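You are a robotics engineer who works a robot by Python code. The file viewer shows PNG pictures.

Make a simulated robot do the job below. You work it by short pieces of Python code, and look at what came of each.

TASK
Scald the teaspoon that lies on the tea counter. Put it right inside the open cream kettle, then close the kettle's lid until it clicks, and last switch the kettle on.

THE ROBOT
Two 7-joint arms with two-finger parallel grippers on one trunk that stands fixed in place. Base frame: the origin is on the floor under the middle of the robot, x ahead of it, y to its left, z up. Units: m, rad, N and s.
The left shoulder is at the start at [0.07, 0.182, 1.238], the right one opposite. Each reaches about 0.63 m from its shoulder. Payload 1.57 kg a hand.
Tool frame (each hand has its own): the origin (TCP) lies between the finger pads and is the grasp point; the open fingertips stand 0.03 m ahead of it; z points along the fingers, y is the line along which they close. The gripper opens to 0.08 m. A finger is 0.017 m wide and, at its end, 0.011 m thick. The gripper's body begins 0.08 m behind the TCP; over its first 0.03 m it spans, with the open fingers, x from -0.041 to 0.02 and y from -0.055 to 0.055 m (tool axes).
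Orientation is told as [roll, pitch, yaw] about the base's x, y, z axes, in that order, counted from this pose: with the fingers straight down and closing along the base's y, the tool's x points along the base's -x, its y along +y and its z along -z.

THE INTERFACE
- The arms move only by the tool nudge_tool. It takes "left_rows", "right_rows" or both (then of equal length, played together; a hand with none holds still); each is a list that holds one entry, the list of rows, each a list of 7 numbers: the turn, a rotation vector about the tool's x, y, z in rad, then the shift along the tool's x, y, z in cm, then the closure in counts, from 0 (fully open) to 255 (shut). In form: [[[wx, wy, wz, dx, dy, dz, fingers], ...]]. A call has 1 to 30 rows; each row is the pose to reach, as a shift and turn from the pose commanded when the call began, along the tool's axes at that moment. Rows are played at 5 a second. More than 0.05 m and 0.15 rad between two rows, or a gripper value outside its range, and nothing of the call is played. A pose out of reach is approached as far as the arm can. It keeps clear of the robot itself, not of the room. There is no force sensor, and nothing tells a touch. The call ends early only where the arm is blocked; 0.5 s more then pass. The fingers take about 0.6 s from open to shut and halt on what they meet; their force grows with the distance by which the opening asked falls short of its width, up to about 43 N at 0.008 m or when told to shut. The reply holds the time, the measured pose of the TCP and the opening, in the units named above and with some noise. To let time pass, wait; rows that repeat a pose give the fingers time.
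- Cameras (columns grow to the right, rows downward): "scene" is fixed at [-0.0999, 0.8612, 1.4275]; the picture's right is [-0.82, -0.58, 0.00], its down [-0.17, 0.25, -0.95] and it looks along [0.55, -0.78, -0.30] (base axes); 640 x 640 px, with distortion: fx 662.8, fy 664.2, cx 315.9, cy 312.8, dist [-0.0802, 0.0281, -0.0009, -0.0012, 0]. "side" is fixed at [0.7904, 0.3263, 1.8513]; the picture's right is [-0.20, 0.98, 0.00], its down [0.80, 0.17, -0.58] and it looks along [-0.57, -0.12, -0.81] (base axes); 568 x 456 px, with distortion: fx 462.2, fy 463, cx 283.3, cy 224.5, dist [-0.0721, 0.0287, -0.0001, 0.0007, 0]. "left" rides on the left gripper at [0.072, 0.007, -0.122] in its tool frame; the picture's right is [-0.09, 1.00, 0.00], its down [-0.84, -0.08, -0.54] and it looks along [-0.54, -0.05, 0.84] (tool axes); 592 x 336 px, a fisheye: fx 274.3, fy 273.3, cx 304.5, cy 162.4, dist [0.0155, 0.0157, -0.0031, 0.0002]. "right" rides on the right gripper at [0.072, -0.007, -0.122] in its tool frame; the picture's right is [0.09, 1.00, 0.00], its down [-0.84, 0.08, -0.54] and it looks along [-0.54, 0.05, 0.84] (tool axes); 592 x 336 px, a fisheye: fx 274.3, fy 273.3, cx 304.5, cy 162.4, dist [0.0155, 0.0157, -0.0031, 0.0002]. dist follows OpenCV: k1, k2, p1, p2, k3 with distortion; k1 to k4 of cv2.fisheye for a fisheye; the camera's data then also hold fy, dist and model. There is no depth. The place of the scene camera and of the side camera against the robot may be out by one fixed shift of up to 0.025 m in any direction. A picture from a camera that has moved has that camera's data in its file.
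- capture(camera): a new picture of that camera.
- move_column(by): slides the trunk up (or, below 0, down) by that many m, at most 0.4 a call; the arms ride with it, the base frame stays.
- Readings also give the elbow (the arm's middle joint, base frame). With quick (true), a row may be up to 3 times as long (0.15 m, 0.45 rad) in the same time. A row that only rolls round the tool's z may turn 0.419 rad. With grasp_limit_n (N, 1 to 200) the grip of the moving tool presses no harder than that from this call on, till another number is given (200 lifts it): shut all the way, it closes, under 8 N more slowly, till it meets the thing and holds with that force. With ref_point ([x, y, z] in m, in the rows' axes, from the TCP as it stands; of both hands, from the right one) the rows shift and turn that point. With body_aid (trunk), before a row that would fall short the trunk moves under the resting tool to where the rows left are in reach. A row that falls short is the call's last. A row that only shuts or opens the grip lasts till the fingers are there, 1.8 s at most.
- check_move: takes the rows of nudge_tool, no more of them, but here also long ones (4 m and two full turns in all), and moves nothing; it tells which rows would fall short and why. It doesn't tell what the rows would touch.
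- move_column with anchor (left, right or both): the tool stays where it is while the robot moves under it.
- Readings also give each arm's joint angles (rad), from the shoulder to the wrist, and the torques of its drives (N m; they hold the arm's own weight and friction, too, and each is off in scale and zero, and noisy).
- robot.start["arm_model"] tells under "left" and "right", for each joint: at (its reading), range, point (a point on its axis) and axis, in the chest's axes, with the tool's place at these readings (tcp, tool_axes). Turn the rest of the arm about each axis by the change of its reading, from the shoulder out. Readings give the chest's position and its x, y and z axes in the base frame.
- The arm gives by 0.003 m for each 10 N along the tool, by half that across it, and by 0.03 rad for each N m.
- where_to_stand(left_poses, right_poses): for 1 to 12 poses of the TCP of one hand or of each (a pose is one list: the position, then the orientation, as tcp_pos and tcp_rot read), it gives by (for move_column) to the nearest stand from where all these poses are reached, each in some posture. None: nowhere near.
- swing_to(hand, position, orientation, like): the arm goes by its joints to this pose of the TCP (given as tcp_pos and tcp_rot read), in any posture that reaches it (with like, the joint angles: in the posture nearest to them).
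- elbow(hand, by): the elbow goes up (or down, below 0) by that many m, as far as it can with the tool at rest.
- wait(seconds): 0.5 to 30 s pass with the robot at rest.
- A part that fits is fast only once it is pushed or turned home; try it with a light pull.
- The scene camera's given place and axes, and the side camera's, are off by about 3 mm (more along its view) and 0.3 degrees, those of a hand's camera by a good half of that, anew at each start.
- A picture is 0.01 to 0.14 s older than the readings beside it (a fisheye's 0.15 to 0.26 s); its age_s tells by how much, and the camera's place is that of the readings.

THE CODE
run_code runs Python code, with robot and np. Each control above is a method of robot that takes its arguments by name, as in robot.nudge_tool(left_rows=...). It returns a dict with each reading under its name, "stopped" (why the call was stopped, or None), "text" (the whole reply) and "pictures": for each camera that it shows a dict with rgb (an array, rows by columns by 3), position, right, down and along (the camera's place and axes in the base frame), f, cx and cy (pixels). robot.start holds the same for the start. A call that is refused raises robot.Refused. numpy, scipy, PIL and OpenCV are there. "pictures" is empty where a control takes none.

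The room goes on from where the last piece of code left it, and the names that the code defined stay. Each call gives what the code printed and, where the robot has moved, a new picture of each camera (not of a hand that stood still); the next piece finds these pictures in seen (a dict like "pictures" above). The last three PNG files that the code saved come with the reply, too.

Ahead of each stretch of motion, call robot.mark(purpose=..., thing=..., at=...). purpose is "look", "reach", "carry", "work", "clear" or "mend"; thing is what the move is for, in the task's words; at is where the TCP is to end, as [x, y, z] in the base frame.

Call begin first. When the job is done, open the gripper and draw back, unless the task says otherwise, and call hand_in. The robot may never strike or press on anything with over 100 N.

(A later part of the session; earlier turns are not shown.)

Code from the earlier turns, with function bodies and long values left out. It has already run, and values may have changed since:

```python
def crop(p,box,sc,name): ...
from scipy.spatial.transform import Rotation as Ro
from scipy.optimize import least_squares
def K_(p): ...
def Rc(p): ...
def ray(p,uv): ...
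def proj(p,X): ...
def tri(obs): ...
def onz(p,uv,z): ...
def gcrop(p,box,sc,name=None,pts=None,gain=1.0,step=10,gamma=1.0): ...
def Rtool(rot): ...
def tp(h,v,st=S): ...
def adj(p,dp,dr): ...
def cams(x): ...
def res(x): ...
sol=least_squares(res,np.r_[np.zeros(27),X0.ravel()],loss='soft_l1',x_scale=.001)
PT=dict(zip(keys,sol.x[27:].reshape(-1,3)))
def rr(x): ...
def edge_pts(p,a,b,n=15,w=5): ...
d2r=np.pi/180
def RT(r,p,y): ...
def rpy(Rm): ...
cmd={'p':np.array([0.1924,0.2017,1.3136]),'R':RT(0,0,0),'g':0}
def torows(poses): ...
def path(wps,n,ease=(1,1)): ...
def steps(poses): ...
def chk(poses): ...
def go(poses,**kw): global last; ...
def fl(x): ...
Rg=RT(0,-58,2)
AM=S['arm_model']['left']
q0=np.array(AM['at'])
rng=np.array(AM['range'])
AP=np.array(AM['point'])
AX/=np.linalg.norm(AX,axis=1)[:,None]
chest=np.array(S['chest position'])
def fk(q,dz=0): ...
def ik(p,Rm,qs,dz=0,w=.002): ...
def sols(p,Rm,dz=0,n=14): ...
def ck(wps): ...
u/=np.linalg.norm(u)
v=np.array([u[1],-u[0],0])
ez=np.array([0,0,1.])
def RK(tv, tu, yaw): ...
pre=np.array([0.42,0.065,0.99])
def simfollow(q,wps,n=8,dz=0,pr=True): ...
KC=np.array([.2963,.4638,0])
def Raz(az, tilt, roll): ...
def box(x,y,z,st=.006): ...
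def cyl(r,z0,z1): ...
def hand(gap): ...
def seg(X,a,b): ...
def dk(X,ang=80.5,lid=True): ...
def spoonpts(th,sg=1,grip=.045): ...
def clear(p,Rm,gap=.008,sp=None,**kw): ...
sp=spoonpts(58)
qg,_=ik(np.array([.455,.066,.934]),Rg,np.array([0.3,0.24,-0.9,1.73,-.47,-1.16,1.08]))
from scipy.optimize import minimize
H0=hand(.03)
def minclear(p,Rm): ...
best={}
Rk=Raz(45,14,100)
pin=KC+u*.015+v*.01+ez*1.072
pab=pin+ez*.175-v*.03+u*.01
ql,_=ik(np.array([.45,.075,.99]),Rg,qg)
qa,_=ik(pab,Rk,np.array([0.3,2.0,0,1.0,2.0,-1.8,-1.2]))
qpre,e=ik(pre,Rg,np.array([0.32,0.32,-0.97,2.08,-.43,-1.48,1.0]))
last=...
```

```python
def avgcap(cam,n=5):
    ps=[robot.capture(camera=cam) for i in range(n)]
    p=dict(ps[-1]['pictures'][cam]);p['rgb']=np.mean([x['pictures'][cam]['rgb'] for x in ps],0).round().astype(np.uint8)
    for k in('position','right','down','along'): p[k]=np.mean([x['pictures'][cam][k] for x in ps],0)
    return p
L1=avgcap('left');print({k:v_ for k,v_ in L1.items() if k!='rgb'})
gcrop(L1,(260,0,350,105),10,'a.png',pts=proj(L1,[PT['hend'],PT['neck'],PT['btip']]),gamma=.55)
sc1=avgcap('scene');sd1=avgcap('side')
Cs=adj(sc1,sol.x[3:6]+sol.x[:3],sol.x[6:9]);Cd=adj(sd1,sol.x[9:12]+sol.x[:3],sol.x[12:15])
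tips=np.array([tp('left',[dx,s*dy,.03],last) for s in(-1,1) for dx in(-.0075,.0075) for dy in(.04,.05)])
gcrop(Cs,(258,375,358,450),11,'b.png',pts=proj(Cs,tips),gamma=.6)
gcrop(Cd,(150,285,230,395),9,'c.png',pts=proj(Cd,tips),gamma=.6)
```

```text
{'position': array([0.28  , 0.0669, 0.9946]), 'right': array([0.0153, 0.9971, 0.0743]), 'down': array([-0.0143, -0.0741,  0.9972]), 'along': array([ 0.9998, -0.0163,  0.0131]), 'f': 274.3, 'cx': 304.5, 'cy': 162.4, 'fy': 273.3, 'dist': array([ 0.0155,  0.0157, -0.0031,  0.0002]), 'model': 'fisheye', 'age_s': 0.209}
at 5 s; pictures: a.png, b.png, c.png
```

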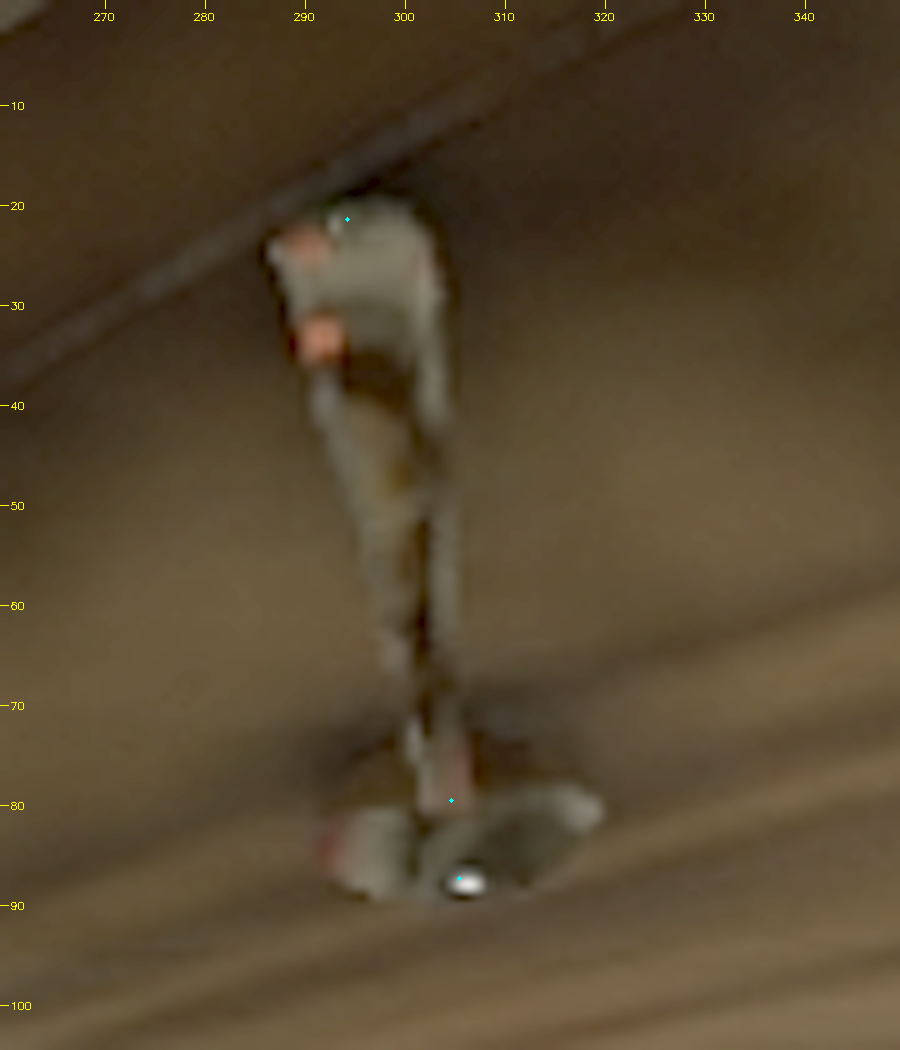

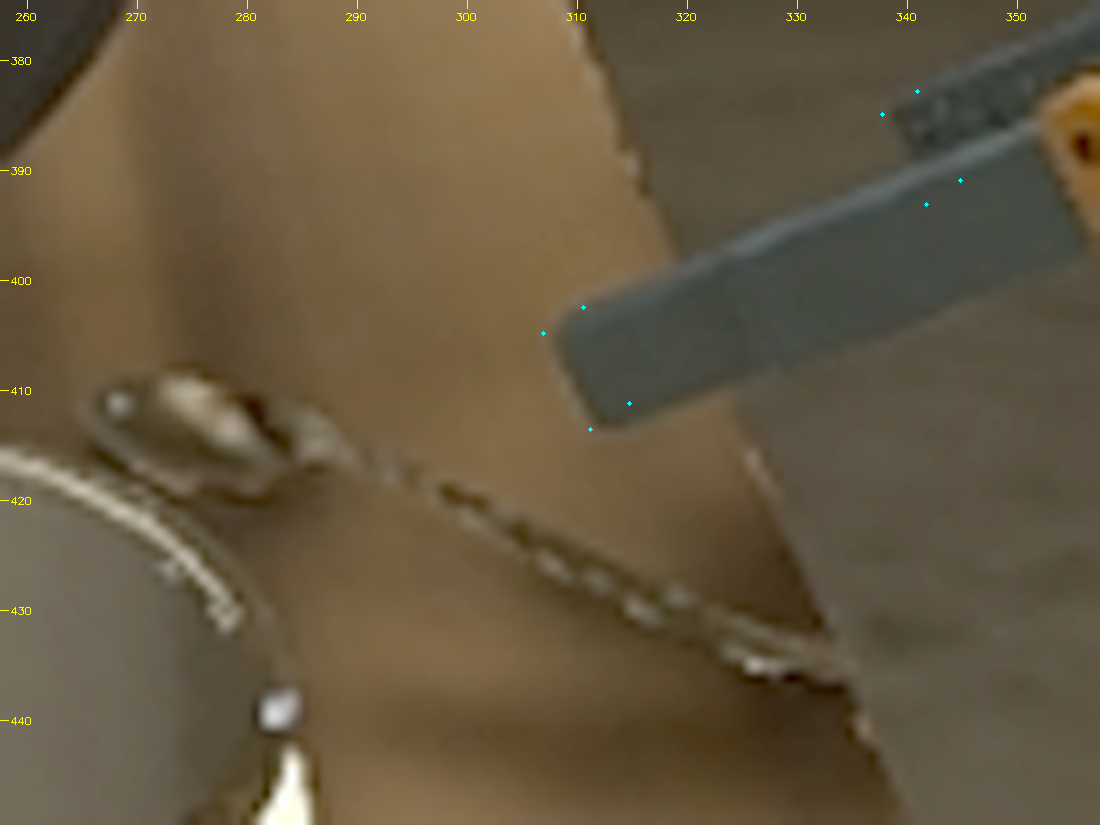

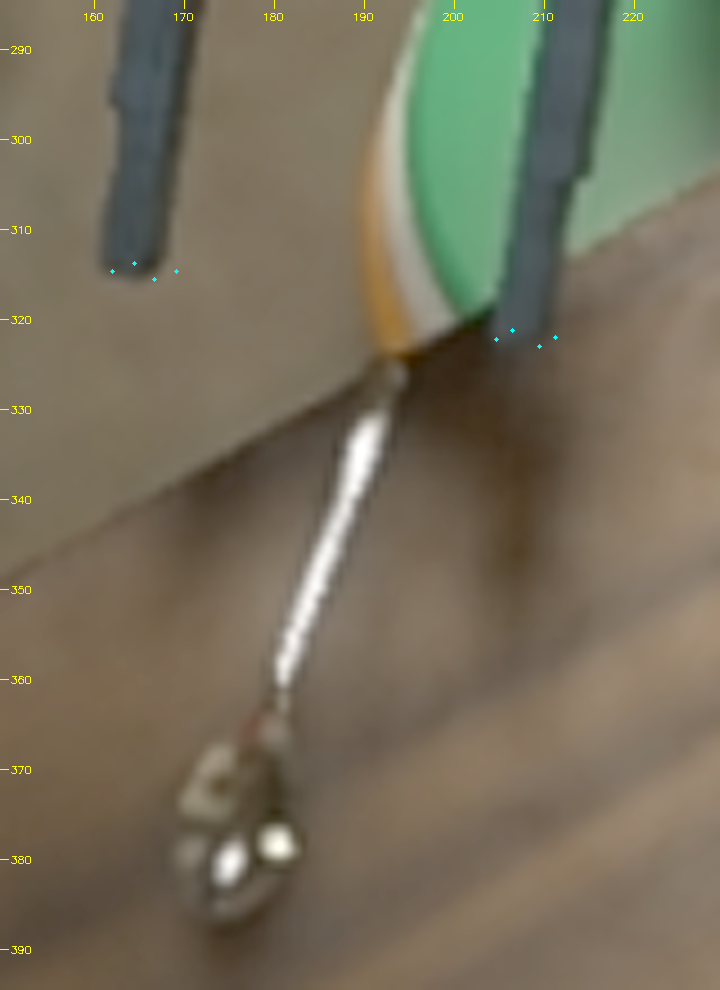

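```python
a_=PT['hend'];b_=PT['neck'];dd=(PT['btip']-a_)*[1,1,0];dd/=np.linalg.norm(dd);nn=np.array([-dd[1],dd[0],0])
print('yaw',np.arctan2(dd[1],dd[0])/d2r)
for q in[(334,434.7),(330,434),(325,432.3),(320,430),(315,428),(310,425.5),(305,423),(300,420.5),(295,418),(290,416),(286,414)]:
    o,d=ray(Cs,q);print(q,o+d*((a_-o)@nn)/(d@nn))
print(tri([(L1,(294,21.5)),(Cd,(192.7,323.3))]),tri([(L1,(304,79.5)),(Cd,(180,365))]))
for z in(.904,.907,.910,.913):
    n=np.array([.7071,.7071])
    print(z,'L1',[round(onz(L1,q,z)[:2]@n,4) for q in[(262,35),(290,19.5),(315,6.5)]],'side',[round(onz(Cd,q,z)[:2]@n,4) for q in[(150,348),(170,337),(190,325.7),(215,311.5)]],'scene',[round(onz(Cs,q,z)[:2]@n,4) for q in[(316,392),(326,415.5),(336,440.5)]])
g=L1['rgb'].astype(float).mean(2)
for row in(30,40,50,60): print(row,np.round(g[row,285:310]).astype(int))
```

```text
yaw 1.8784094363691148
(334, 434.7) [0.4314 0.0646 0.9115]
(330, 434) [0.439  0.0649 0.9106]
(325, 432.3) [0.4487 0.0652 0.9108]
(320, 430) [0.4585 0.0655 0.9122]
(315, 428) [0.4683 0.0658 0.913 ]
(310, 425.5) [0.4783 0.0662 0.9148]
(305, 423) [0.4883 0.0665 0.9165]
(300, 420.5) [0.4984 0.0668 0.9183]
(295, 418) [0.5086 0.0672 0.9201]
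(290, 416) [0.5189 0.0675 0.9209]
(286, 414) [0.5272 0.0678 0.9224]
(array([0.4296, 0.0642, 0.9127]), array([0.0003, 0.0003])) (array([0.5257, 0.0685, 0.9214]), array([0.0004, 0.0004]))
0.904 L1 [np.float64(0.3546), np.float64(0.3563), np.float64(0.3574)] side [np.float64(0.3456), np.float64(0.3464), np.float64(0.3466), np.float64(0.3468)] scene [np.float64(0.3488), np.float64(0.3481), np.float64(0.3485)]
0.907 L1 [np.float64(0.351), np.float64(0.3526), np.float64(0.3537)] side [np.float64(0.347), np.float64(0.3478), np.float64(0.348), np.float64(0.3482)] scene [np.float64(0.3499), np.float64(0.3492), np.float64(0.3496)]
0.91 L1 [np.float64(0.3474), np.float64(0.349), np.float64(0.35)] side [np.float64(0.3484), np.float64(0.3492), np.float64(0.3495), np.float64(0.3496)] scene [np.float64(0.351), np.float64(0.3503), np.float64(0.3507)]
0.913 L1 [np.float64(0.3438), np.float64(0.3453), np.float64(0.3463)] side [np.float64(0.3499), np.float64(0.3507), np.float64(0.3509), np.float64(0.3511)] scene [np.float64(0.3521), np.float64(0.3514), np.float64(0.3518)]
30 [ 8  8  7  5 36 49 38 29 31 29 29 28 31 33 35 43 52 64 40 16  7 11 12 12 14]
40 [19 20 20 20 19 17 36 49 40 30 24 23 17 11  9  9 17 38 47 34 21 20 21 21 22]
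50 [31 31 30 29 30 30 29 29 28 31 41 44 46 45 43 39 32 25 25 30 32 28 28 29 29]
60 [38 38 38 36 36 37 36 36 36 35 35 35 39 39 35 29 16  7 28 43 40 30 32 32 32]
at 5 s; pictures: none, as the robot has not moved
```

```python
pg=np.array([0.458,0.0652,0.9338])
pp=path([([0.447,0.065,0.958],Rg,120),(pg,Rg,170)],8)
chk(pp)
robot.mark(purpose="reach",thing="teaspoon",at=pg.tolist())
go(pp)
L2=avgcap('left');gcrop(L2,(250,70,360,170),9,'a.png',gamma=.5,pts=proj(L2,[PT['hend'],PT['neck'],[.479,.0662,.9148]]))
sc1=avgcap('scene');Cs=adj(sc1,sol.x[3:6]+sol.x[:3],sol.x[6:9]);gcrop(Cs,(258,385,358,450),11,'b.png',gamma=.6)
```

```text
steps (np.float64(0.010645038705704999), 5.839172250652812e-18)
every row is in reach
time: 7.6
left_tcp_pos: [0.4594, 0.0654, 0.9339]
left_tcp_rot: [-0.002, -1.008, 0.041]
left_finger_gap: 0.0271
left_joint angles: [0.326, 0.241, -0.92, 1.717, -0.457, -1.173, 1.098]
left_joint torques: [4.5, -1.19, 1.37, 2.8, -0.65, 0.33, 0.0]
left_elbow: [0.1525, 0.2174, 1.0371]
right_tcp_pos: [0.2269, 0.0355, 1.3133]
right_tcp_rot: [0.003, 0.003, 0.002]
right_finger_gap: 0.0799
right_joint angles: [2.585, -0.115, -1.452, 1.0, -0.635, 2.011, -1.737]
right_joint torques: [3.33, 3.15, 1.34, -2.07, 0.04, 0.0, -0.03]
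right_elbow: [0.1821, -0.1382, 1.4235]
left joints allow a turn about the tool's z of: [5.411, -1.571]
trunk travel left (down, up): [-0.875, 0.065]
chest position: [0.0021, 0.0005, 1.2382]
chest axes: [[1.0, 0.0, -0.0019], [0.0, 1.0, -0.0007], [0.0019, 0.0007, 1.0]]
stopped None err [0.0014 0.0002 0.0001] [-0.0012  0.0042  0.0044]
at 8 s; pictures: scene, left, side, a.png, b.png
```

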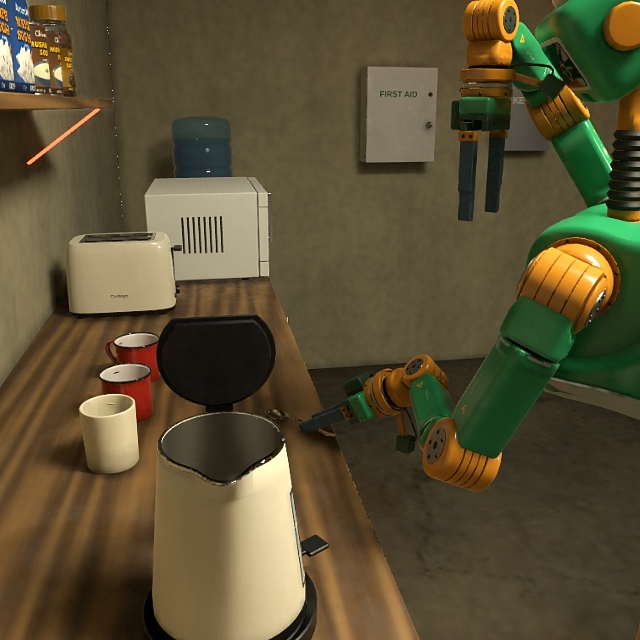

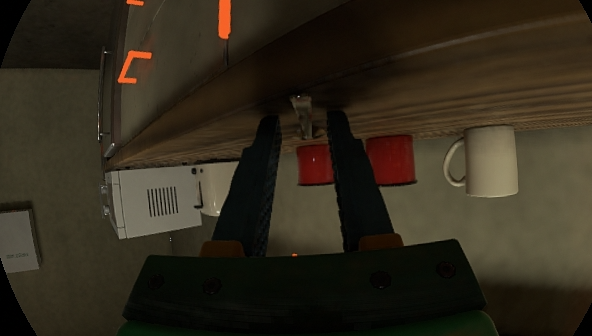

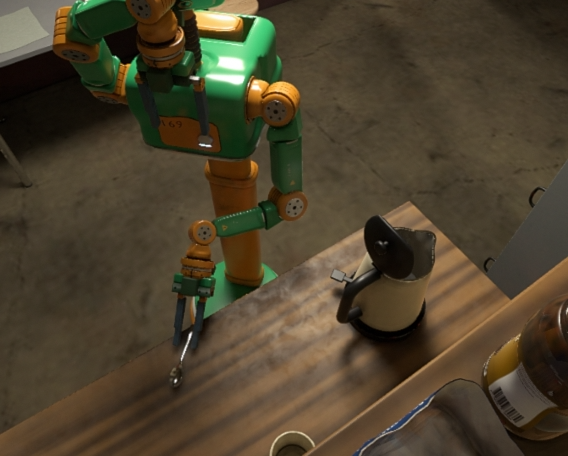

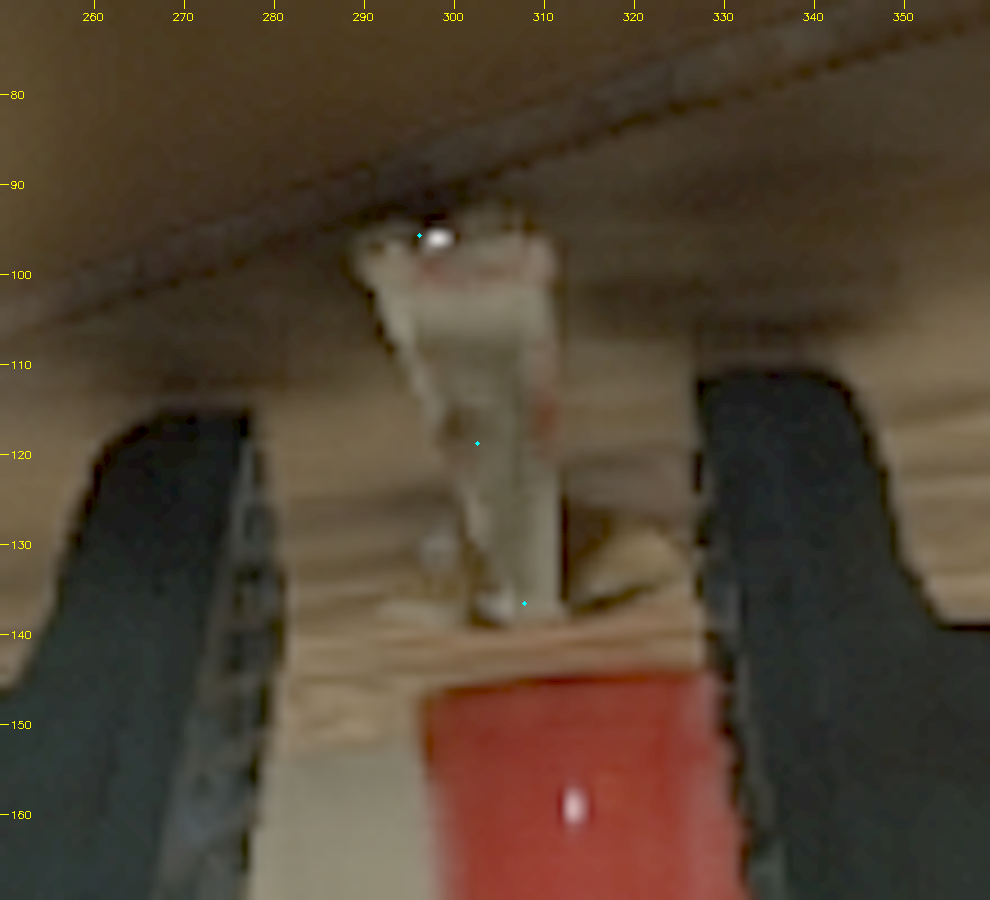

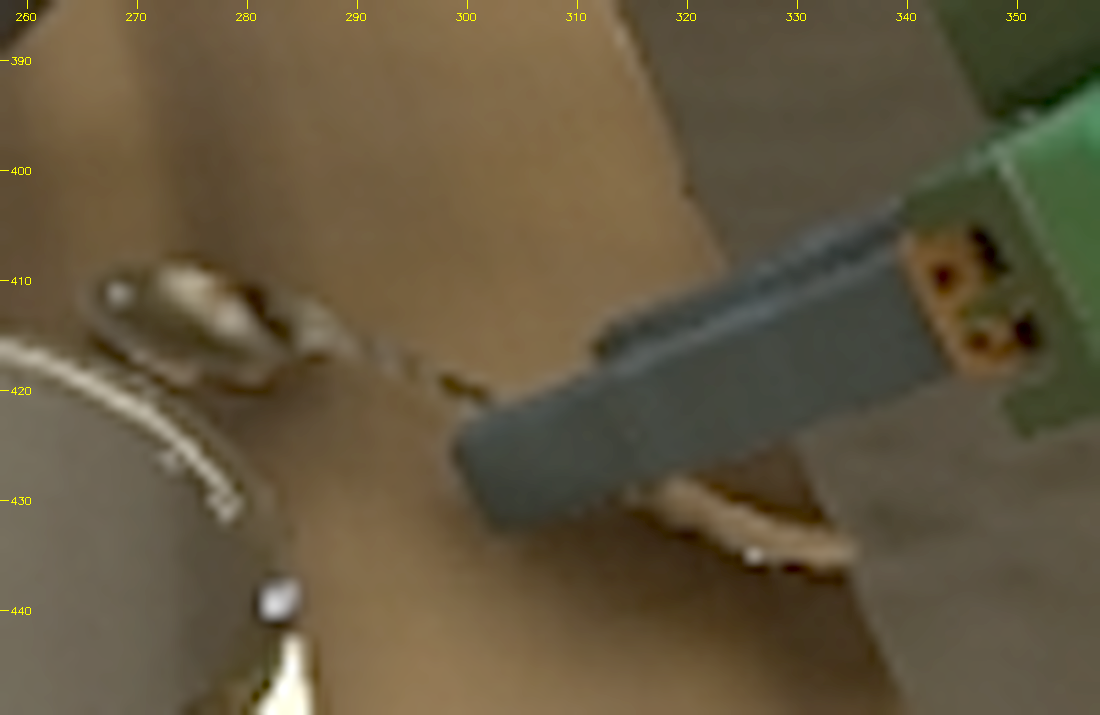

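```python
pg2=pg+[0,.0006,-.0011]
go([(pg2,Rg,185),(pg2,Rg,220),(pg2,Rg,255),(pg2,Rg,255)])
L3=avgcap('left');gcrop(L3,(250,70,360,170),9,'a.png',gamma=.5)
sc1=avgcap('scene');Cs=adj(sc1,sol.x[3:6]+sol.x[:3],sol.x[6:9]);gcrop(Cs,(258,385,358,450),11,'b.png',gamma=.6)
```

```text
time: 9.3
left_tcp_pos: [0.4592, 0.0653, 0.9338]
left_tcp_rot: [0.005, -1.014, 0.035]
left_finger_gap: 0.0061
left_joint angles: [0.325, 0.237, -0.923, 1.707, -0.471, -1.166, 1.107]
left_joint torques: [2.79, -1.23, 0.86, 1.47, 0.0, 0.12, 0.05]
left_elbow: [0.1502, 0.2161, 1.035]
right_tcp_pos: [0.2265, 0.0355, 1.3134]
right_tcp_rot: [0.003, 0.003, 0.002]
right_finger_gap: 0.0799
right_joint angles: [2.583, -0.117, -1.452, 0.998, -0.635, 2.011, -1.738]
right_joint torques: [3.25, 3.26, 1.27, -1.95, 0.04, -0.04, -0.03]
right_elbow: [0.1821, -0.1382, 1.4235]
left joints allow a turn about the tool's z of: [5.411, -1.571]
trunk travel left (down, up): [-0.875, 0.065]
chest position: [0.0015, 0.0004, 1.2382]
chest axes: [[1.0, 0.0, -0.0015], [0.0, 1.0, -0.0006], [0.0015, 0.0006, 1.0]]
stopped None err [ 0.0012 -0.0005  0.0011] [ 0.0027 -0.0016  0.0043]
at 9 s; pictures: scene, left, side, a.png, b.png
```

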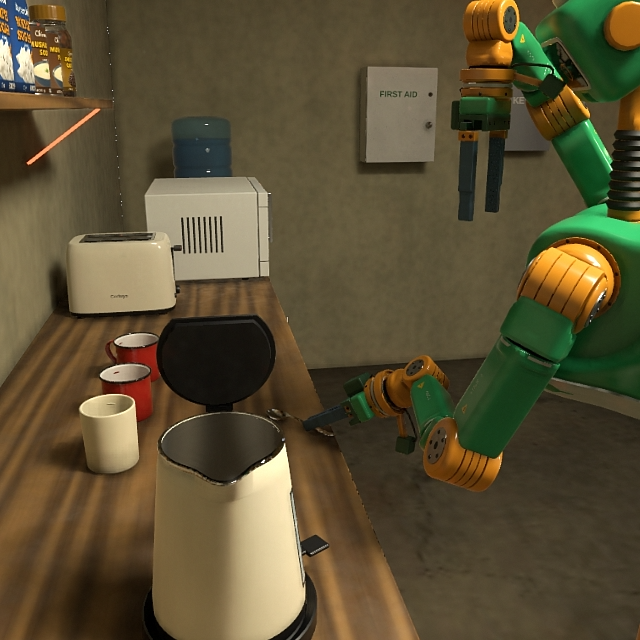

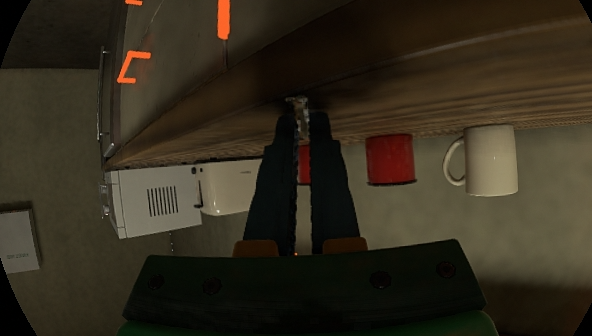

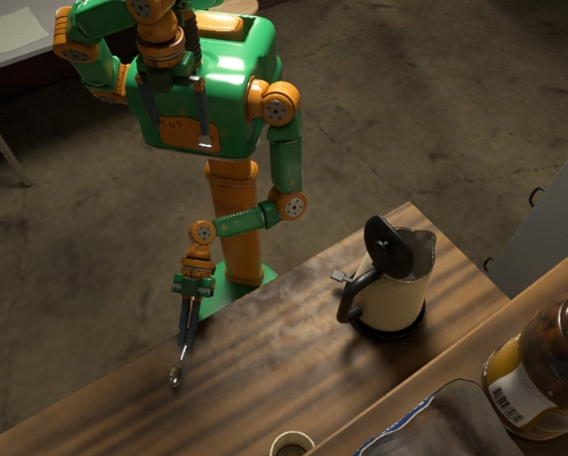

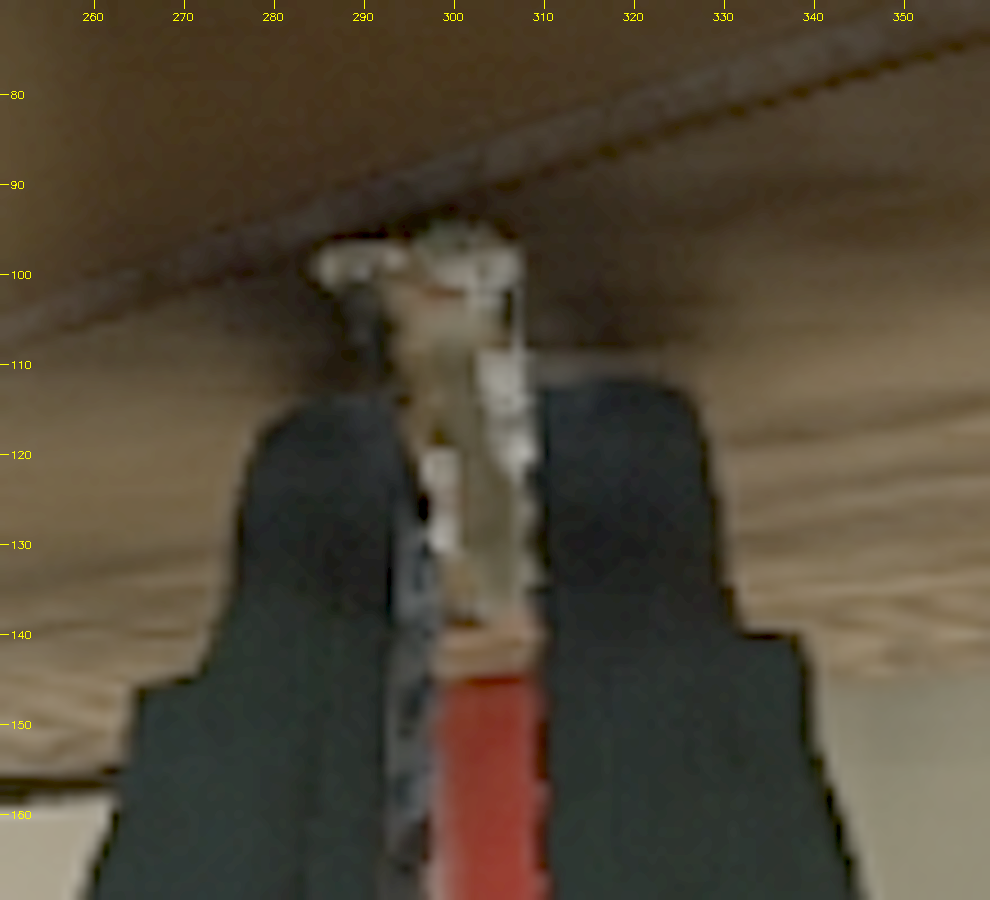

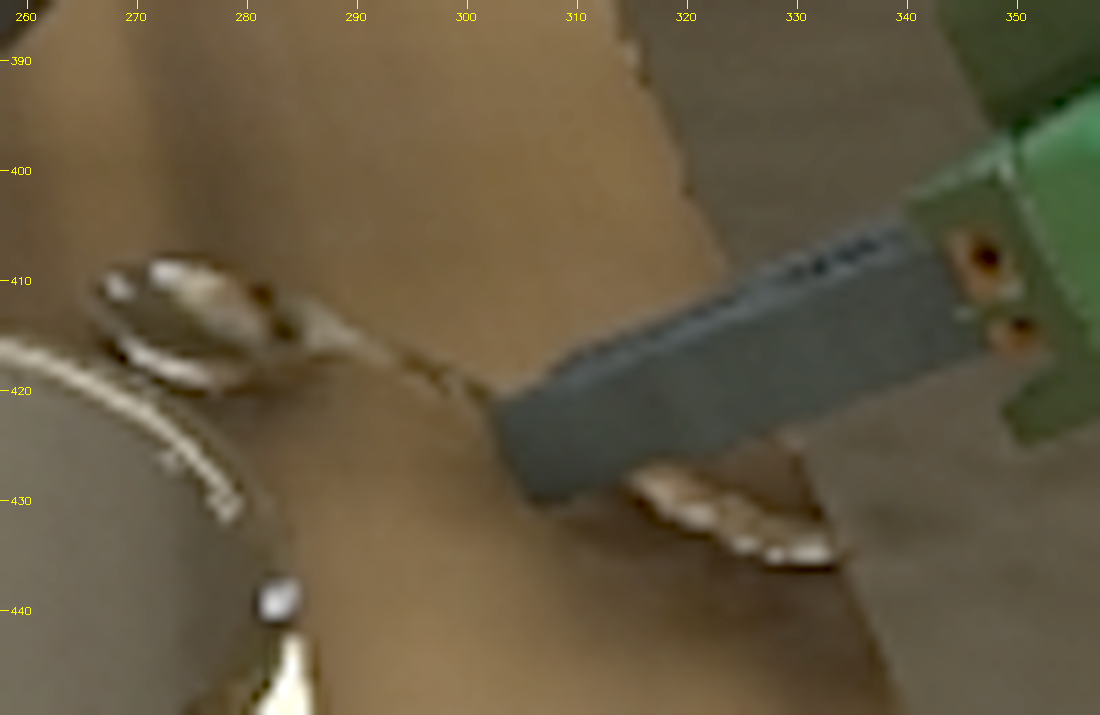

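```python
pm=np.array(last['left_tcp_pos']);Rm_=Rtool(last['left_tcp_rot'])
prof=np.array([[.43,.9122],[.44,.9106],[.45,.911],[.46,.912],[.47,.9133],[.48,.915],[.49,.9167],[.5,.9185],[.51,.92],[.526,.9218],[.535,.916],[.548,.911],[.56,.913],[.571,.9175]])
spw=np.array([[x,.0645+(x-.43)*.025,z] for x,z in prof]+[[.547,.0675+s*.0145,.919] for s in(-1,1)])
sp=(spw-pm)@Rm_;print(sp[[0,5,9,13]]);TIP=13
qn=np.array(last['left_joint angles'])
Rk=Raz(45,14,100);pab=KC+u*.022-v*.015+ez*1.245
print('tip above',pab+Rk@sp[TIP],clear(pab,Rk,sp=sp))
cands={
'A':[([.455,.075,.985],Raz(3,58,0)),([.44,.20,1.13],Raz(18,56,15)),([.35,.35,1.26],Raz(40,42,50)),([.28,.44,1.275],Raz(45,24,85)),(pab,Rk)],
'B':[([.455,.075,.985],Raz(3,58,0)),([.44,.20,1.13],Raz(20,58,25)),([.33,.35,1.26],Raz(45,48,70)),([.265,.44,1.28],Raz(50,28,100)),(pab,Rk)],
'C':[([.455,.075,.985],Raz(3,58,0)),([.42,.20,1.13],Raz(20,45,25)),([.30,.33,1.25],Raz(45,30,75)),([.25,.42,1.265],Raz(50,20,100)),(pab,Rk)],
'D':[([.455,.075,.985],Raz(3,58,0)),([.45,.22,1.15],Raz(25,62,20)),([.37,.40,1.29],Raz(48,55,60)),([.28,.46,1.285],Raz(52,30,100)),(pab,Rk)],
}
pin=KC+u*.015+v*.01+ez*1.072
PP={}
for k,w in cands.items():
    pp=path([(p,Rm,255) for p,Rm in w],28);PP[k]=pp
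    print(k,steps(pp),min(min(x[1] for x in clear(p,Rm,sp=sp).values()) for p,Rm,g in pp[10:]))
    print(robot.check_move(left_rows=[torows(pp+[(pin,Rk,255)])])['text'])
    simfollow(qn,[(p,Rm) for p,Rm,g in pp[3::4]],n=4)
```

```text
[[ 0.0338  0.0003 -0.0134]
 [ 0.005  -0.0004  0.0276]
 [-0.0251 -0.0011  0.0631]
 [-0.0453 -0.0017  0.1035]]
tip above [0.3127 0.4492 1.1422] {'fing': ('lid', 0.05), 'body': ('lid', 0.093), 'cam': ('lid', 0.15), 'spoon': ('lid', 0.03)}
A (np.float64(0.037299818853050386), 0.11283029828663303) 0.0
left hand would fall short: row 18, 19, 20, 21, 22, 23, 24, 25, 26, 27, 28, 29 (row 18: the arm would meet the robot's body; short by 0.012 m and 0.052 rad; another posture of the arm reaches the last pose; with body_aid the robot looks for a place from which the rows are in reach)
   [0.4548 0.0765 0.9896] [ 0.38  0.27 -0.87  1.95 -0.35 -1.38  0.96] elbow [0.164 0.225 1.044] err 0.0000
   [0.4492 0.155  1.0915] [ 0.6   0.38 -0.65  2.26 -0.09 -1.87  0.67] elbow [0.204 0.251 1.077] err 0.0000
   [0.4128 0.2623 1.186 ] [ 1.3   1.01 -0.82  2.32  0.83 -2.01  0.86] elbow [0.201 0.358 1.219] err 0.0001
   [0.3489 0.3513 1.2609] [ 2.41  1.27 -1.61  2.03  1.38 -2.01  0.35] elbow [0.129 0.384 1.302] err 0.0001
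   [0.2954 0.4166 1.283 ] [ 2.97  1.23 -2.18  1.57  1.52 -2.01 -0.44] elbow [0.099 0.382 1.325] err 0.0203
   [0.2734 0.4562 1.2607] [ 2.97  1.17 -2.37  1.17  1.57 -2.01 -1.08] elbow [0.104 0.377 1.334] err 0.0258
   [0.2703 0.4694 1.245 ] [ 2.97  1.17 -2.45  1.06  1.6  -2.01 -1.3 ] elbow [0.105 0.377 1.332] err 0.0234
B (np.float64(0.03528404641164419), 0.11564381968245992) 0.0
left hand would fall short: row 18, 19, 20, 21, 22, 23, 24, 25, 26, 27, 28, 29 (row 18: the arm would meet the robot's body; short by 0.025 m and 0.087 rad; another posture of the arm reaches the last pose; with body_aid the robot looks for a place from which the rows are in reach)
   [0.4549 0.0759 0.9878] [ 0.37  0.27 -0.87  1.95 -0.36 -1.38  0.97] elbow [0.163 0.225 1.043] err 0.0000
   [0.4507 0.1507 1.0879] [ 0.62  0.38 -0.7   2.23 -0.12 -1.86  0.62] elbow [0.206 0.25  1.079] err 0.0000
   [0.4136 0.2526 1.1765] [ 1.32  0.99 -0.95  2.38  0.74 -2.01  0.78] elbow [0.205 0.355 1.218] err 0.0001
   [0.342  0.3376 1.2507] [ 2.5   1.26 -1.75  2.24  1.33 -2.01  0.31] elbow [0.127 0.383 1.305] err 0.0000
   [0.2804 0.407  1.2875] [ 2.97  1.28 -2.15  1.79  1.43 -2.01 -0.52] elbow [0.097 0.385 1.316] err 0.0387
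   [0.2655 0.4537 1.2666] [ 2.97  1.16 -2.35  1.21  1.53 -2.01 -1.14] elbow [0.104 0.376 1.336] err 0.0405
   [0.2703 0.4694 1.245 ] [ 2.97  1.17 -2.45  1.06  1.6  -2.01 -1.3 ] elbow [0.105 0.377 1.332] err 0.0316
C (np.float64(0.030503437962075577), 0.09654125662465068) 0.0
left hand would fall short: row 19, 20, 21, 22, 23, 24, 25, 26, 27, 28, 29 (row 19: joint 1, 6 at its end (1 is at the shoulder); short by 0.019 m and 0.052 rad; another posture of the arm reaches the last pose; with body_aid the robot looks for a place from which the rows are in reach)
   [0.4553 0.0738 0.9809] [ 0.37  0.27 -0.88  1.92 -0.37 -1.35  0.99] elbow [0.162 0.223 1.042] err 0.0000
   [0.4436 0.1329 1.0702] [ 0.59  0.32 -0.68  2.21 -0.06 -1.88  0.68] elbow [0.204 0.239 1.072] err 0.0000
   [0.4089 0.219  1.1478] [ 1.32  0.89 -0.93  2.29  0.92 -2.01  0.88] elbow [0.221 0.341 1.214] err 0.0001
   [0.345  0.2897 1.2179] [ 2.18  1.17 -1.45  2.13  1.54 -2.01  0.47] elbow [0.156 0.374 1.301] err 0.0000
   [0.2722 0.3579 1.2638] [ 2.97  1.17 -2.22  1.88  1.73 -2.01 -0.17] elbow [0.102 0.376 1.336] err 0.0346
   [0.2534 0.4329 1.2608] [ 2.97  1.08 -2.47  1.17  1.69 -2.01 -1.08] elbow [0.109 0.367 1.349] err 0.0497
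   [0.2703 0.4694 1.245 ] [ 2.97  1.17 -2.45  1.06  1.6  -2.01 -1.3 ] elbow [0.105 0.377 1.332] err 0.0407
D (np.float64(0.043495851634018125), 0.13626043711139982) 0.002
every row is in reach
   [0.4547 0.0787 0.9964] [ 0.38  0.28 -0.86  1.98 -0.34 -1.41  0.95] elbow [0.165 0.226 1.045] err 0.0000
   [0.455  0.1696 1.1097] [ 0.66  0.37 -0.67  2.23 -0.18 -1.92  0.62] elbow [0.214 0.248 1.084] err 0.0000
   [0.427  0.3015 1.2149] [ 0.9  -0.09  0.14  2.25 -0.65 -2.01 -0.71] elbow [0.256 0.167 1.121] err 0.0001
   [0.3653 0.4052 1.2935] [ 1.46  0.01  0.45  1.97 -1.01 -2.01 -1.65] elbow [0.29  0.193 1.235] err 0.0000
   [0.3033 0.4496 1.306 ] [ 1.84  0.14  0.64  1.66 -1.33 -2.01 -2.36] elbow [0.273 0.225 1.313] err 0.0000
   [0.2742 0.4643 1.2683] [ 1.95  0.24  0.81  1.45 -1.53 -2.01 -2.64] elbow [0.259 0.25  1.329] err 0.0000
   [0.2703 0.4694 1.245 ] [ 1.99  0.32  0.92  1.26 -1.62 -2.01 -2.64] elbow [0.25  0.267 1.333] err 0.0000
at 9 s; pictures: scene, side
```

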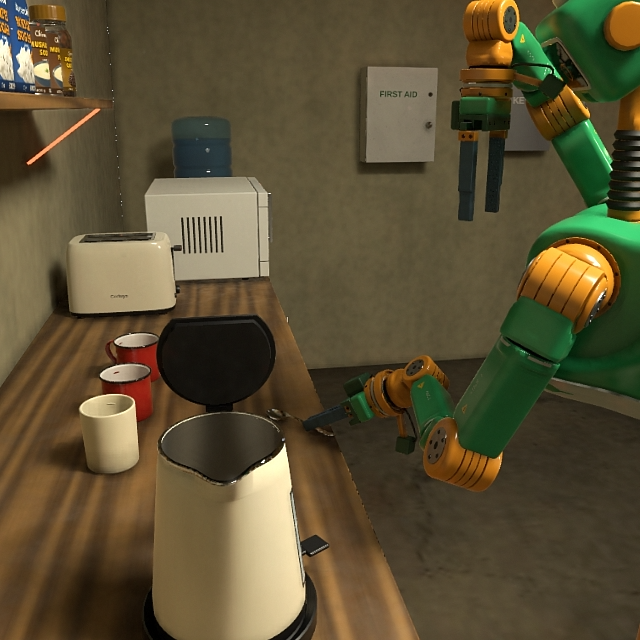

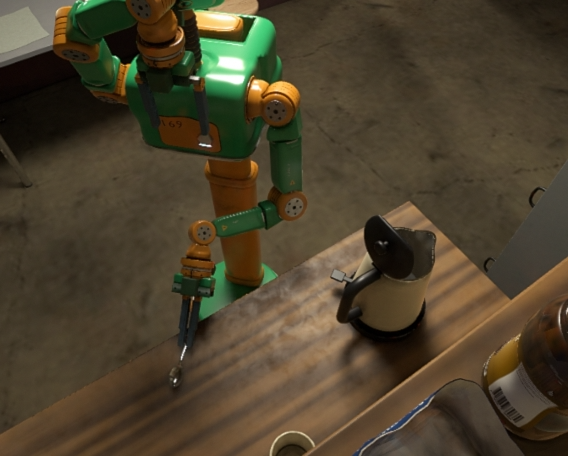

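```python
import time
def fkb(Q,dz=0):
    Q=np.atleast_2d(Q);n=len(Q);Rm=np.tile(np.eye(3),(n,1,1));t=np.zeros((n,3));pts=[];axs=[]
    for i in range(7):
        pts.append(Rm@AP[i]+t);axs.append(Rm@AX[i])
        Ri=Ro.from_rotvec(np.outer(Q[:,i]-q0[i],AX[i])).as_matrix();ti=AP[i]-Ri@AP[i]
        t=np.einsum('nij,nj->ni',Rm,ti)+t;Rm=Rm@Ri
    c=chest+[0,0,dz]
    return Rm@np.array(AM['tcp'])+t+c,Rm@np.array(AM['tool_axes']).T,np.stack(pts,1)+c,np.stack(axs,1)
def nullv(Q):
    p,Rm,pts,axs=fkb(Q);J=np.concatenate([np.cross(axs,p[:,None]-pts),axs],2).transpose(0,2,1)
    return np.linalg.svd(J)[2][:,-1]
Hs=np.r_[sp[[0,5,9,11,13]],[[0,0,0],[0,0,-.04],[-.04,0,-.085],[.02,.05,-.085],[.02,-.05,-.085],[.08,0,-.122],[0,0,-.16]]]
pab=KC+u*.025-v*.015+ez*1.25
qa,_=ik(pab,Rk,np.array([0.3,2.05,0,1.2,1.9,-1.8,-1.2]));print(qa)
q1_,_=ik(np.array([.455,.072,.975]),Raz(3,58,0),qn)
N=14
def unpack(x): return np.vstack([q1_,x.reshape(-1,7)])
def resid(x,wn):
    Q=unpack(x);p,Rm,pts,_=fkb(Q);r=[]
    dQ=np.diff(Q,axis=0);r+=[dQ.ravel()*.35,np.diff(Q,2,axis=0).ravel()*1.]
    r+=[np.diff(p,axis=0).ravel()*7,np.diff(p,2,axis=0).ravel()*25]
    r.append(Ro.from_matrix(Rm[1:]@Rm[:-1].transpose(0,2,1)).as_rotvec().ravel()*1.2)
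    r+=[(p[-1]-pab)*200,Ro.from_matrix(Rm[-1]@Rk.T).as_rotvec()*15,(Q[-1]-qa)*.7]
    m=np.array([.1,.1,.1,.12,.1,.1,.1]);r+=[np.maximum(rng[:,0]+m-Q,0).ravel()*20,np.maximum(Q-rng[:,1]+m,0).ravel()*20]
    X=(np.einsum('nij,kj->nki',Rm,Hs)+p[:,None])
    Xm=np.concatenate([X,(X[1:]+X[:-1])/2]);d=dk(Xm.reshape(-1,3));dm=np.minimum(np.minimum(d['lid'],d['wall']),d['handle']).reshape(len(Xm),-1)
    mg=np.r_[np.linspace(.09,.04,N+1),np.linspace(.09,.04,N)];mg[N]=.025;mg[-1]=.025
    r.append(np.maximum(mg[:,None]-dm,0).ravel()*40)
    r.append(np.maximum(np.linspace(.95,1.14,N+1)[:,None]-X[:,:,2],0).ravel()*20)
    if wn: r.append(np.abs((nullv((Q[1:]+Q[:-1])/2)*dQ).sum(1))*wn)
    return np.concatenate(r)
qm=np.array([1.1,1.57,-.2,2.1,1.2,-1.0,-.2])
Q0=np.r_[np.linspace(q1_,qm,9)[1:],np.linspace(qm,qa,7)[1:]]
t0=time.time()
s5=least_squares(resid,Q0.ravel(),args=(0,),max_nfev=25)
s6=least_squares(resid,s5.x,args=(6,),max_nfev=30);print(time.time()-t0)
for s_ in(s5,s6):
    Q=unpack(s_.x);p,Rm,pts,_=fkb(Q);nv=np.abs((nullv((Q[1:]+Q[:-1])/2)*np.diff(Q,axis=0)).sum(1));print(s_.cost)
    for i in range(N+1): print(np.round(Q[i],2),np.round(p[i],3),np.round(Rm[i][:,2],2),np.round(pts[i,3],3),round(nv[i-1],2))
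```

```text
[ 0.2153  2.1314  0.0681  1.2202  1.9066 -1.801  -1.2878]
14.32295274734497
1.5774275023205364
[ 0.36  0.26 -0.89  1.89 -0.39 -1.33  1.  ] [0.455 0.072 0.975] [ 0.85  0.04 -0.53] [0.16  0.222 1.041] 0.08
[ 0.44  0.45 -0.8   2.13 -0.13 -1.47  0.85] [0.453 0.113 1.021] [ 0.84  0.03 -0.55] [0.173 0.263 1.061] 0.05
[ 0.54  0.63 -0.67  2.29  0.13 -1.57  0.73] [0.45  0.154 1.066] [ 0.83  0.03 -0.56] [0.181 0.3   1.089] 0.03
[ 0.63  0.81 -0.53  2.37  0.4  -1.63  0.61] [0.445 0.194 1.111] [ 0.83  0.05 -0.55] [0.181 0.332 1.121] 0.02
[ 0.71  0.98 -0.37  2.39  0.64 -1.64  0.49] [0.437 0.234 1.154] [ 0.84  0.08 -0.54] [0.171 0.359 1.154] 0.01
[ 0.74  1.16 -0.23  2.38  0.83 -1.61  0.36] [0.426 0.273 1.195] [ 0.85  0.12 -0.51] [0.15  0.38  1.185] 0.02
[ 0.74  1.34 -0.09  2.32  0.99 -1.56  0.22] [0.413 0.31  1.232] [ 0.86  0.18 -0.48] [0.123 0.394 1.215] 0.03
[ 0.69  1.53  0.02  2.24  1.12 -1.49  0.06] [0.398 0.347 1.263] [ 0.84  0.26 -0.47] [0.094 0.4   1.246] 0.06
[ 0.62  1.72  0.1   2.12  1.23 -1.46 -0.09] [0.382 0.384 1.287] [ 0.8   0.36 -0.49] [0.069 0.398 1.279] 0.01
[ 0.53  1.89  0.15  2.    1.31 -1.47 -0.22] [0.362 0.419 1.301] [ 0.7   0.47 -0.54] [0.054 0.389 1.31 ] 0.03
[ 0.44  2.02  0.15  1.87  1.37 -1.51 -0.35] [0.342 0.449 1.305] [ 0.57  0.57 -0.6 ] [0.049 0.377 1.337] 0.03
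[ 0.34  2.12  0.14  1.74  1.43 -1.57 -0.5 ] [0.322 0.473 1.302] [ 0.41  0.63 -0.66] [0.052 0.366 1.356] 0.02
[ 0.26  2.18  0.13  1.61  1.53 -1.64 -0.7 ] [0.302 0.484 1.29 ] [ 0.27  0.61 -0.75] [0.06  0.359 1.367] 0.02
[ 0.23  2.17  0.12  1.44  1.69 -1.72 -0.97] [0.284 0.482 1.271] [ 0.19  0.45 -0.87] [0.065 0.361 1.365] 0.04
[ 0.22  2.12  0.09  1.22  1.88 -1.82 -1.28] [0.268 0.472 1.25 ] [ 0.17  0.17 -0.97] [0.068 0.368 1.355] 0.08
1.5877199771536683
[ 0.36  0.26 -0.89  1.89 -0.39 -1.33  1.  ] [0.455 0.072 0.975] [ 0.85  0.04 -0.53] [0.16  0.222 1.041] 0.0
[ 0.38  0.52 -0.75  2.16 -0.09 -1.34  0.86] [0.452 0.114 1.019] [ 0.85 -0.04 -0.52] [0.16  0.277 1.061] 0.0
[ 0.42  0.77 -0.59  2.32  0.22 -1.33  0.75] [0.447 0.156 1.063] [ 0.85 -0.09 -0.52] [0.156 0.325 1.094] 0.0
[ 0.46  1.01 -0.41  2.39  0.53 -1.3   0.66] [0.441 0.197 1.107] [ 0.85 -0.09 -0.52] [0.145 0.362 1.137] 0.0
[ 0.49  1.24 -0.23  2.39  0.82 -1.26  0.57] [0.432 0.237 1.15 ] [ 0.85 -0.06 -0.52] [0.126 0.387 1.182] 0.0
[ 0.48  1.47 -0.07  2.35  1.05 -1.23  0.47] [0.421 0.275 1.191] [ 0.85  0.01 -0.53] [0.102 0.399 1.227] 0.0
[ 0.44  1.68  0.07  2.26  1.24 -1.22  0.36] [0.409 0.312 1.229] [ 0.83  0.12 -0.54] [0.081 0.399 1.271] 0.0
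[ 0.39  1.87  0.17  2.13  1.37 -1.26  0.21] [0.396 0.348 1.261] [ 0.78  0.25 -0.57] [0.066 0.39  1.309] 0.0
[ 0.33  2.02  0.22  1.99  1.46 -1.33  0.04] [0.382 0.384 1.285] [ 0.7   0.39 -0.6 ] [0.06  0.377 1.339] 0.0
[ 0.29  2.12  0.22  1.85  1.5  -1.41 -0.12] [0.364 0.418 1.3  ] [ 0.59  0.5  -0.63] [0.059 0.366 1.358] 0.0
[ 0.25  2.19  0.2   1.74  1.51 -1.48 -0.28] [0.345 0.449 1.305] [ 0.47  0.59 -0.66] [0.061 0.357 1.37 ] 0.0
[ 0.2   2.23  0.17  1.64  1.53 -1.55 -0.45] [0.325 0.472 1.303] [ 0.34  0.64 -0.69] [0.065 0.352 1.377] 0.0
[ 0.17  2.24  0.14  1.53  1.59 -1.63 -0.68] [0.304 0.483 1.291] [ 0.22  0.6  -0.77] [0.07  0.351 1.378] 0.0
[ 0.18  2.19  0.14  1.4   1.71 -1.73 -0.96] [0.286 0.481 1.272] [ 0.17  0.44 -0.88] [0.07  0.358 1.369] 0.0
[ 0.21  2.08  0.15  1.22  1.84 -1.85 -1.27] [0.268 0.472 1.25 ] [ 0.17  0.17 -0.97] [0.07  0.37  1.351] 0.0
at 9 s; pictures: none, as the robot has not moved
```

```python
Q=unpack(s6.x);p,Rm,pts,_=fkb(Q)
wps=[(p[i],Rm[i],255) for i in range(N+1)];wps[0]=(np.array([.457,.069,.972]),Rm[0],255);wps[-1]=(pab,Rk,255)
carry=path(wps,30)
print(steps(carry))
for pq,Rq,g in carry: print(pq,np.round(rpy(Rq)/d2r),min(x[1] for x in clear(pq,Rq,sp=sp).values()))
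print(robot.check_move(left_rows=[torows(carry)])['text'])
sub=carry[1::2]
print(robot.check_move(left_rows=[torows(sub+[(pin,Rk,255)])])['text'])
for a in(-1.2,-1.6,1.5,2.8):
    print(a,robot.check_move(left_rows=[torows(sub+[(pab,Rk@Ro.from_euler('z',-a).as_matrix(),255)])])['text'])
simfollow(qn,[(p,Rm) for p,Rm,g in carry[2::3]]+[(pin,Rk)],n=3)
```

```text
(np.float64(0.040470054579166956), 0.12588452361727653)
[0.4579 0.0656 0.9371] [ -0. -58.   2.] 0.24
[0.4577 0.0654 0.95  ] [ -0. -58.   3.] 0.241
[0.4571 0.0681 0.9694] [ -0. -58.   3.] 0.239
[0.4555 0.0816 0.9909] [  0. -58.   2.] 0.225
[0.4528 0.107  1.0128] [  1. -58.  -3.] 0.195
[0.4501 0.1342 1.0382] [  3. -58.  -8.] 0.164
[0.447  0.1599 1.0671] [  8. -59. -15.] 0.138
[0.4427 0.1871 1.0961] [ 13. -58. -22.] 0.116
[0.4373 0.2142 1.1252] [ 18. -57. -27.] 0.104
[0.4308 0.2409 1.1542] [ 24. -55. -32.] 0.079
[0.4231 0.2675 1.183 ] [ 29. -53. -36.] 0.051
[0.4144 0.2948 1.2116] [ 35. -49. -38.] 0.033
[0.4054 0.3217 1.238 ] [ 40. -44. -39.] 0.04
[0.3965 0.3469 1.2599] [ 43. -39. -39.] 0.062
[0.3877 0.3698 1.2769] [ 46. -33. -38.] 0.061
[0.3778 0.3923 1.2897] [ 47. -26. -36.] 0.059
[0.3663 0.415  1.2988] [ 48. -20. -34.] 0.05
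[0.3538 0.4363 1.3041] [ 48. -14. -31.] 0.044
[0.3408 0.455  1.3056] [ 48.  -7. -30.] 0.046
[0.3274 0.4697 1.3034] [ 46.  -0. -29.] 0.04
[0.3145 0.4791 1.2976] [ 43.   6. -30.] 0.037
[0.303  0.4833 1.2896] [ 38.  10. -32.] 0.041
[0.2937 0.4835 1.281 ] [ 32.  11. -36.] 0.044
[0.2864 0.4816 1.273 ] [ 27.  11. -41.] 0.043
[0.2807 0.4791 1.2661] [ 23.  10. -45.] 0.043
[0.2761 0.4766 1.2604] [ 19.   8. -48.] 0.04
[0.2727 0.4745 1.2559] [ 17.   6. -51.] 0.037
[0.2702 0.4729 1.2527] [ 15.   4. -53.] 0.034
[0.2687 0.4719 1.2507] [ 14.   3. -54.] 0.033
[0.2682 0.4715 1.25  ] [ 14.   2. -55.] 0.032
left hand would fall short: row 23, 24, 25, 26, 27, 28, 29, 30 (row 23: joint 1, 6 at its end (1 is at the shoulder); short by 0.012 m and 0.105 rad; another posture of the arm reaches the last pose; with body_aid the robot looks for a place from which the rows are in reach)
left hand would fall short: row 12, 13, 14, 15, 16 (row 12: joint 1, 6 at its end (1 is at the shoulder); short by 0.022 m and 0.209 rad; another posture of the arm reaches the last pose; with body_aid the robot looks for a place from which the rows are in reach)
-1.2 left hand would fall short: row 12, 13, 14, 15, 16 (row 12: joint 1, 6 at its end (1 is at the shoulder); short by 0.022 m and 0.209 rad; another posture of the arm reaches the last pose; with body_aid the robot looks for a place from which the rows are in reach)
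-1.6 left hand would fall short: row 12, 13, 14, 15, 16 (row 12: joint 1, 6 at its end (1 is at the shoulder); short by 0.022 m and 0.209 rad; another posture of the arm reaches the last pose; with body_aid the robot looks for a place from which the rows are in reach)
1.5 left hand would fall short: row 12, 13, 14, 15, 16 (row 12: joint 1, 6 at its end (1 is at the shoulder); short by 0.022 m and 0.209 rad; another posture of the arm reaches the last pose; with body_aid the robot looks for a place from which the rows are in reach)
2.8 left hand would fall short: row 12, 13, 14, 15, 16 (row 12: joint 1, 6 at its end (1 is at the shoulder); short by 0.022 m and 0.209 rad; another posture of the arm reaches the last pose; with body_aid the robot looks for a place from which the rows are in reach)
   [0.4571 0.0681 0.9694] [ 0.36  0.24 -0.89  1.85 -0.4  -1.31  1.02] elbow [0.16  0.218 1.041] err 0.0000
   [0.4501 0.1342 1.0382] [ 0.4   0.64 -0.68  2.25  0.06 -1.33  0.81] elbow [0.158 0.301 1.075] err 0.0000
   [0.4373 0.2142 1.1252] [ 0.47  1.1  -0.33  2.4   0.66 -1.29  0.62] elbow [0.138 0.374 1.155] err 0.0000
   [0.4144 0.2948 1.2116] [ 0.51  1.45  0.03  2.3   1.12 -1.35  0.35] elbow [0.103 0.399 1.227] err 0.0000
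   [0.3877 0.3698 1.2769] [ 1.28  1.25 -0.31  2.05  1.04 -1.94 -0.11] elbow [0.149 0.387 1.237] err 0.0001
   [0.3538 0.4363 1.3041] [ 2.22  1.32 -1.32  1.78  1.03 -2.01 -0.38] elbow [0.128 0.388 1.288] err 0.0001
   [0.3145 0.4791 1.2976] [ 2.87  1.24 -2.16  1.59  1.13 -2.01 -0.66] elbow [0.106 0.383 1.32 ] err 0.0001
   [0.2864 0.4816 1.273 ] [ 2.97  1.18 -2.35  1.33  1.35 -2.01 -0.98] elbow [0.104 0.378 1.332] err 0.0093
   [0.2727 0.4745 1.2559] [ 2.97  1.15 -2.42  1.11  1.53 -2.01 -1.23] elbow [0.106 0.375 1.336] err 0.0160
   [0.2682 0.4715 1.25  ] [ 2.97  1.14 -2.47  1.01  1.62 -2.01 -1.34] elbow [0.106 0.374 1.338] err 0.0176
   [0.2932 0.4816 1.072 ] [ 2.87  1.82 -2.43  1.6   1.17 -1.8  -1.15] elbow [0.077 0.397 1.196] err 0.0100
at 9 s; pictures: scene, side
```

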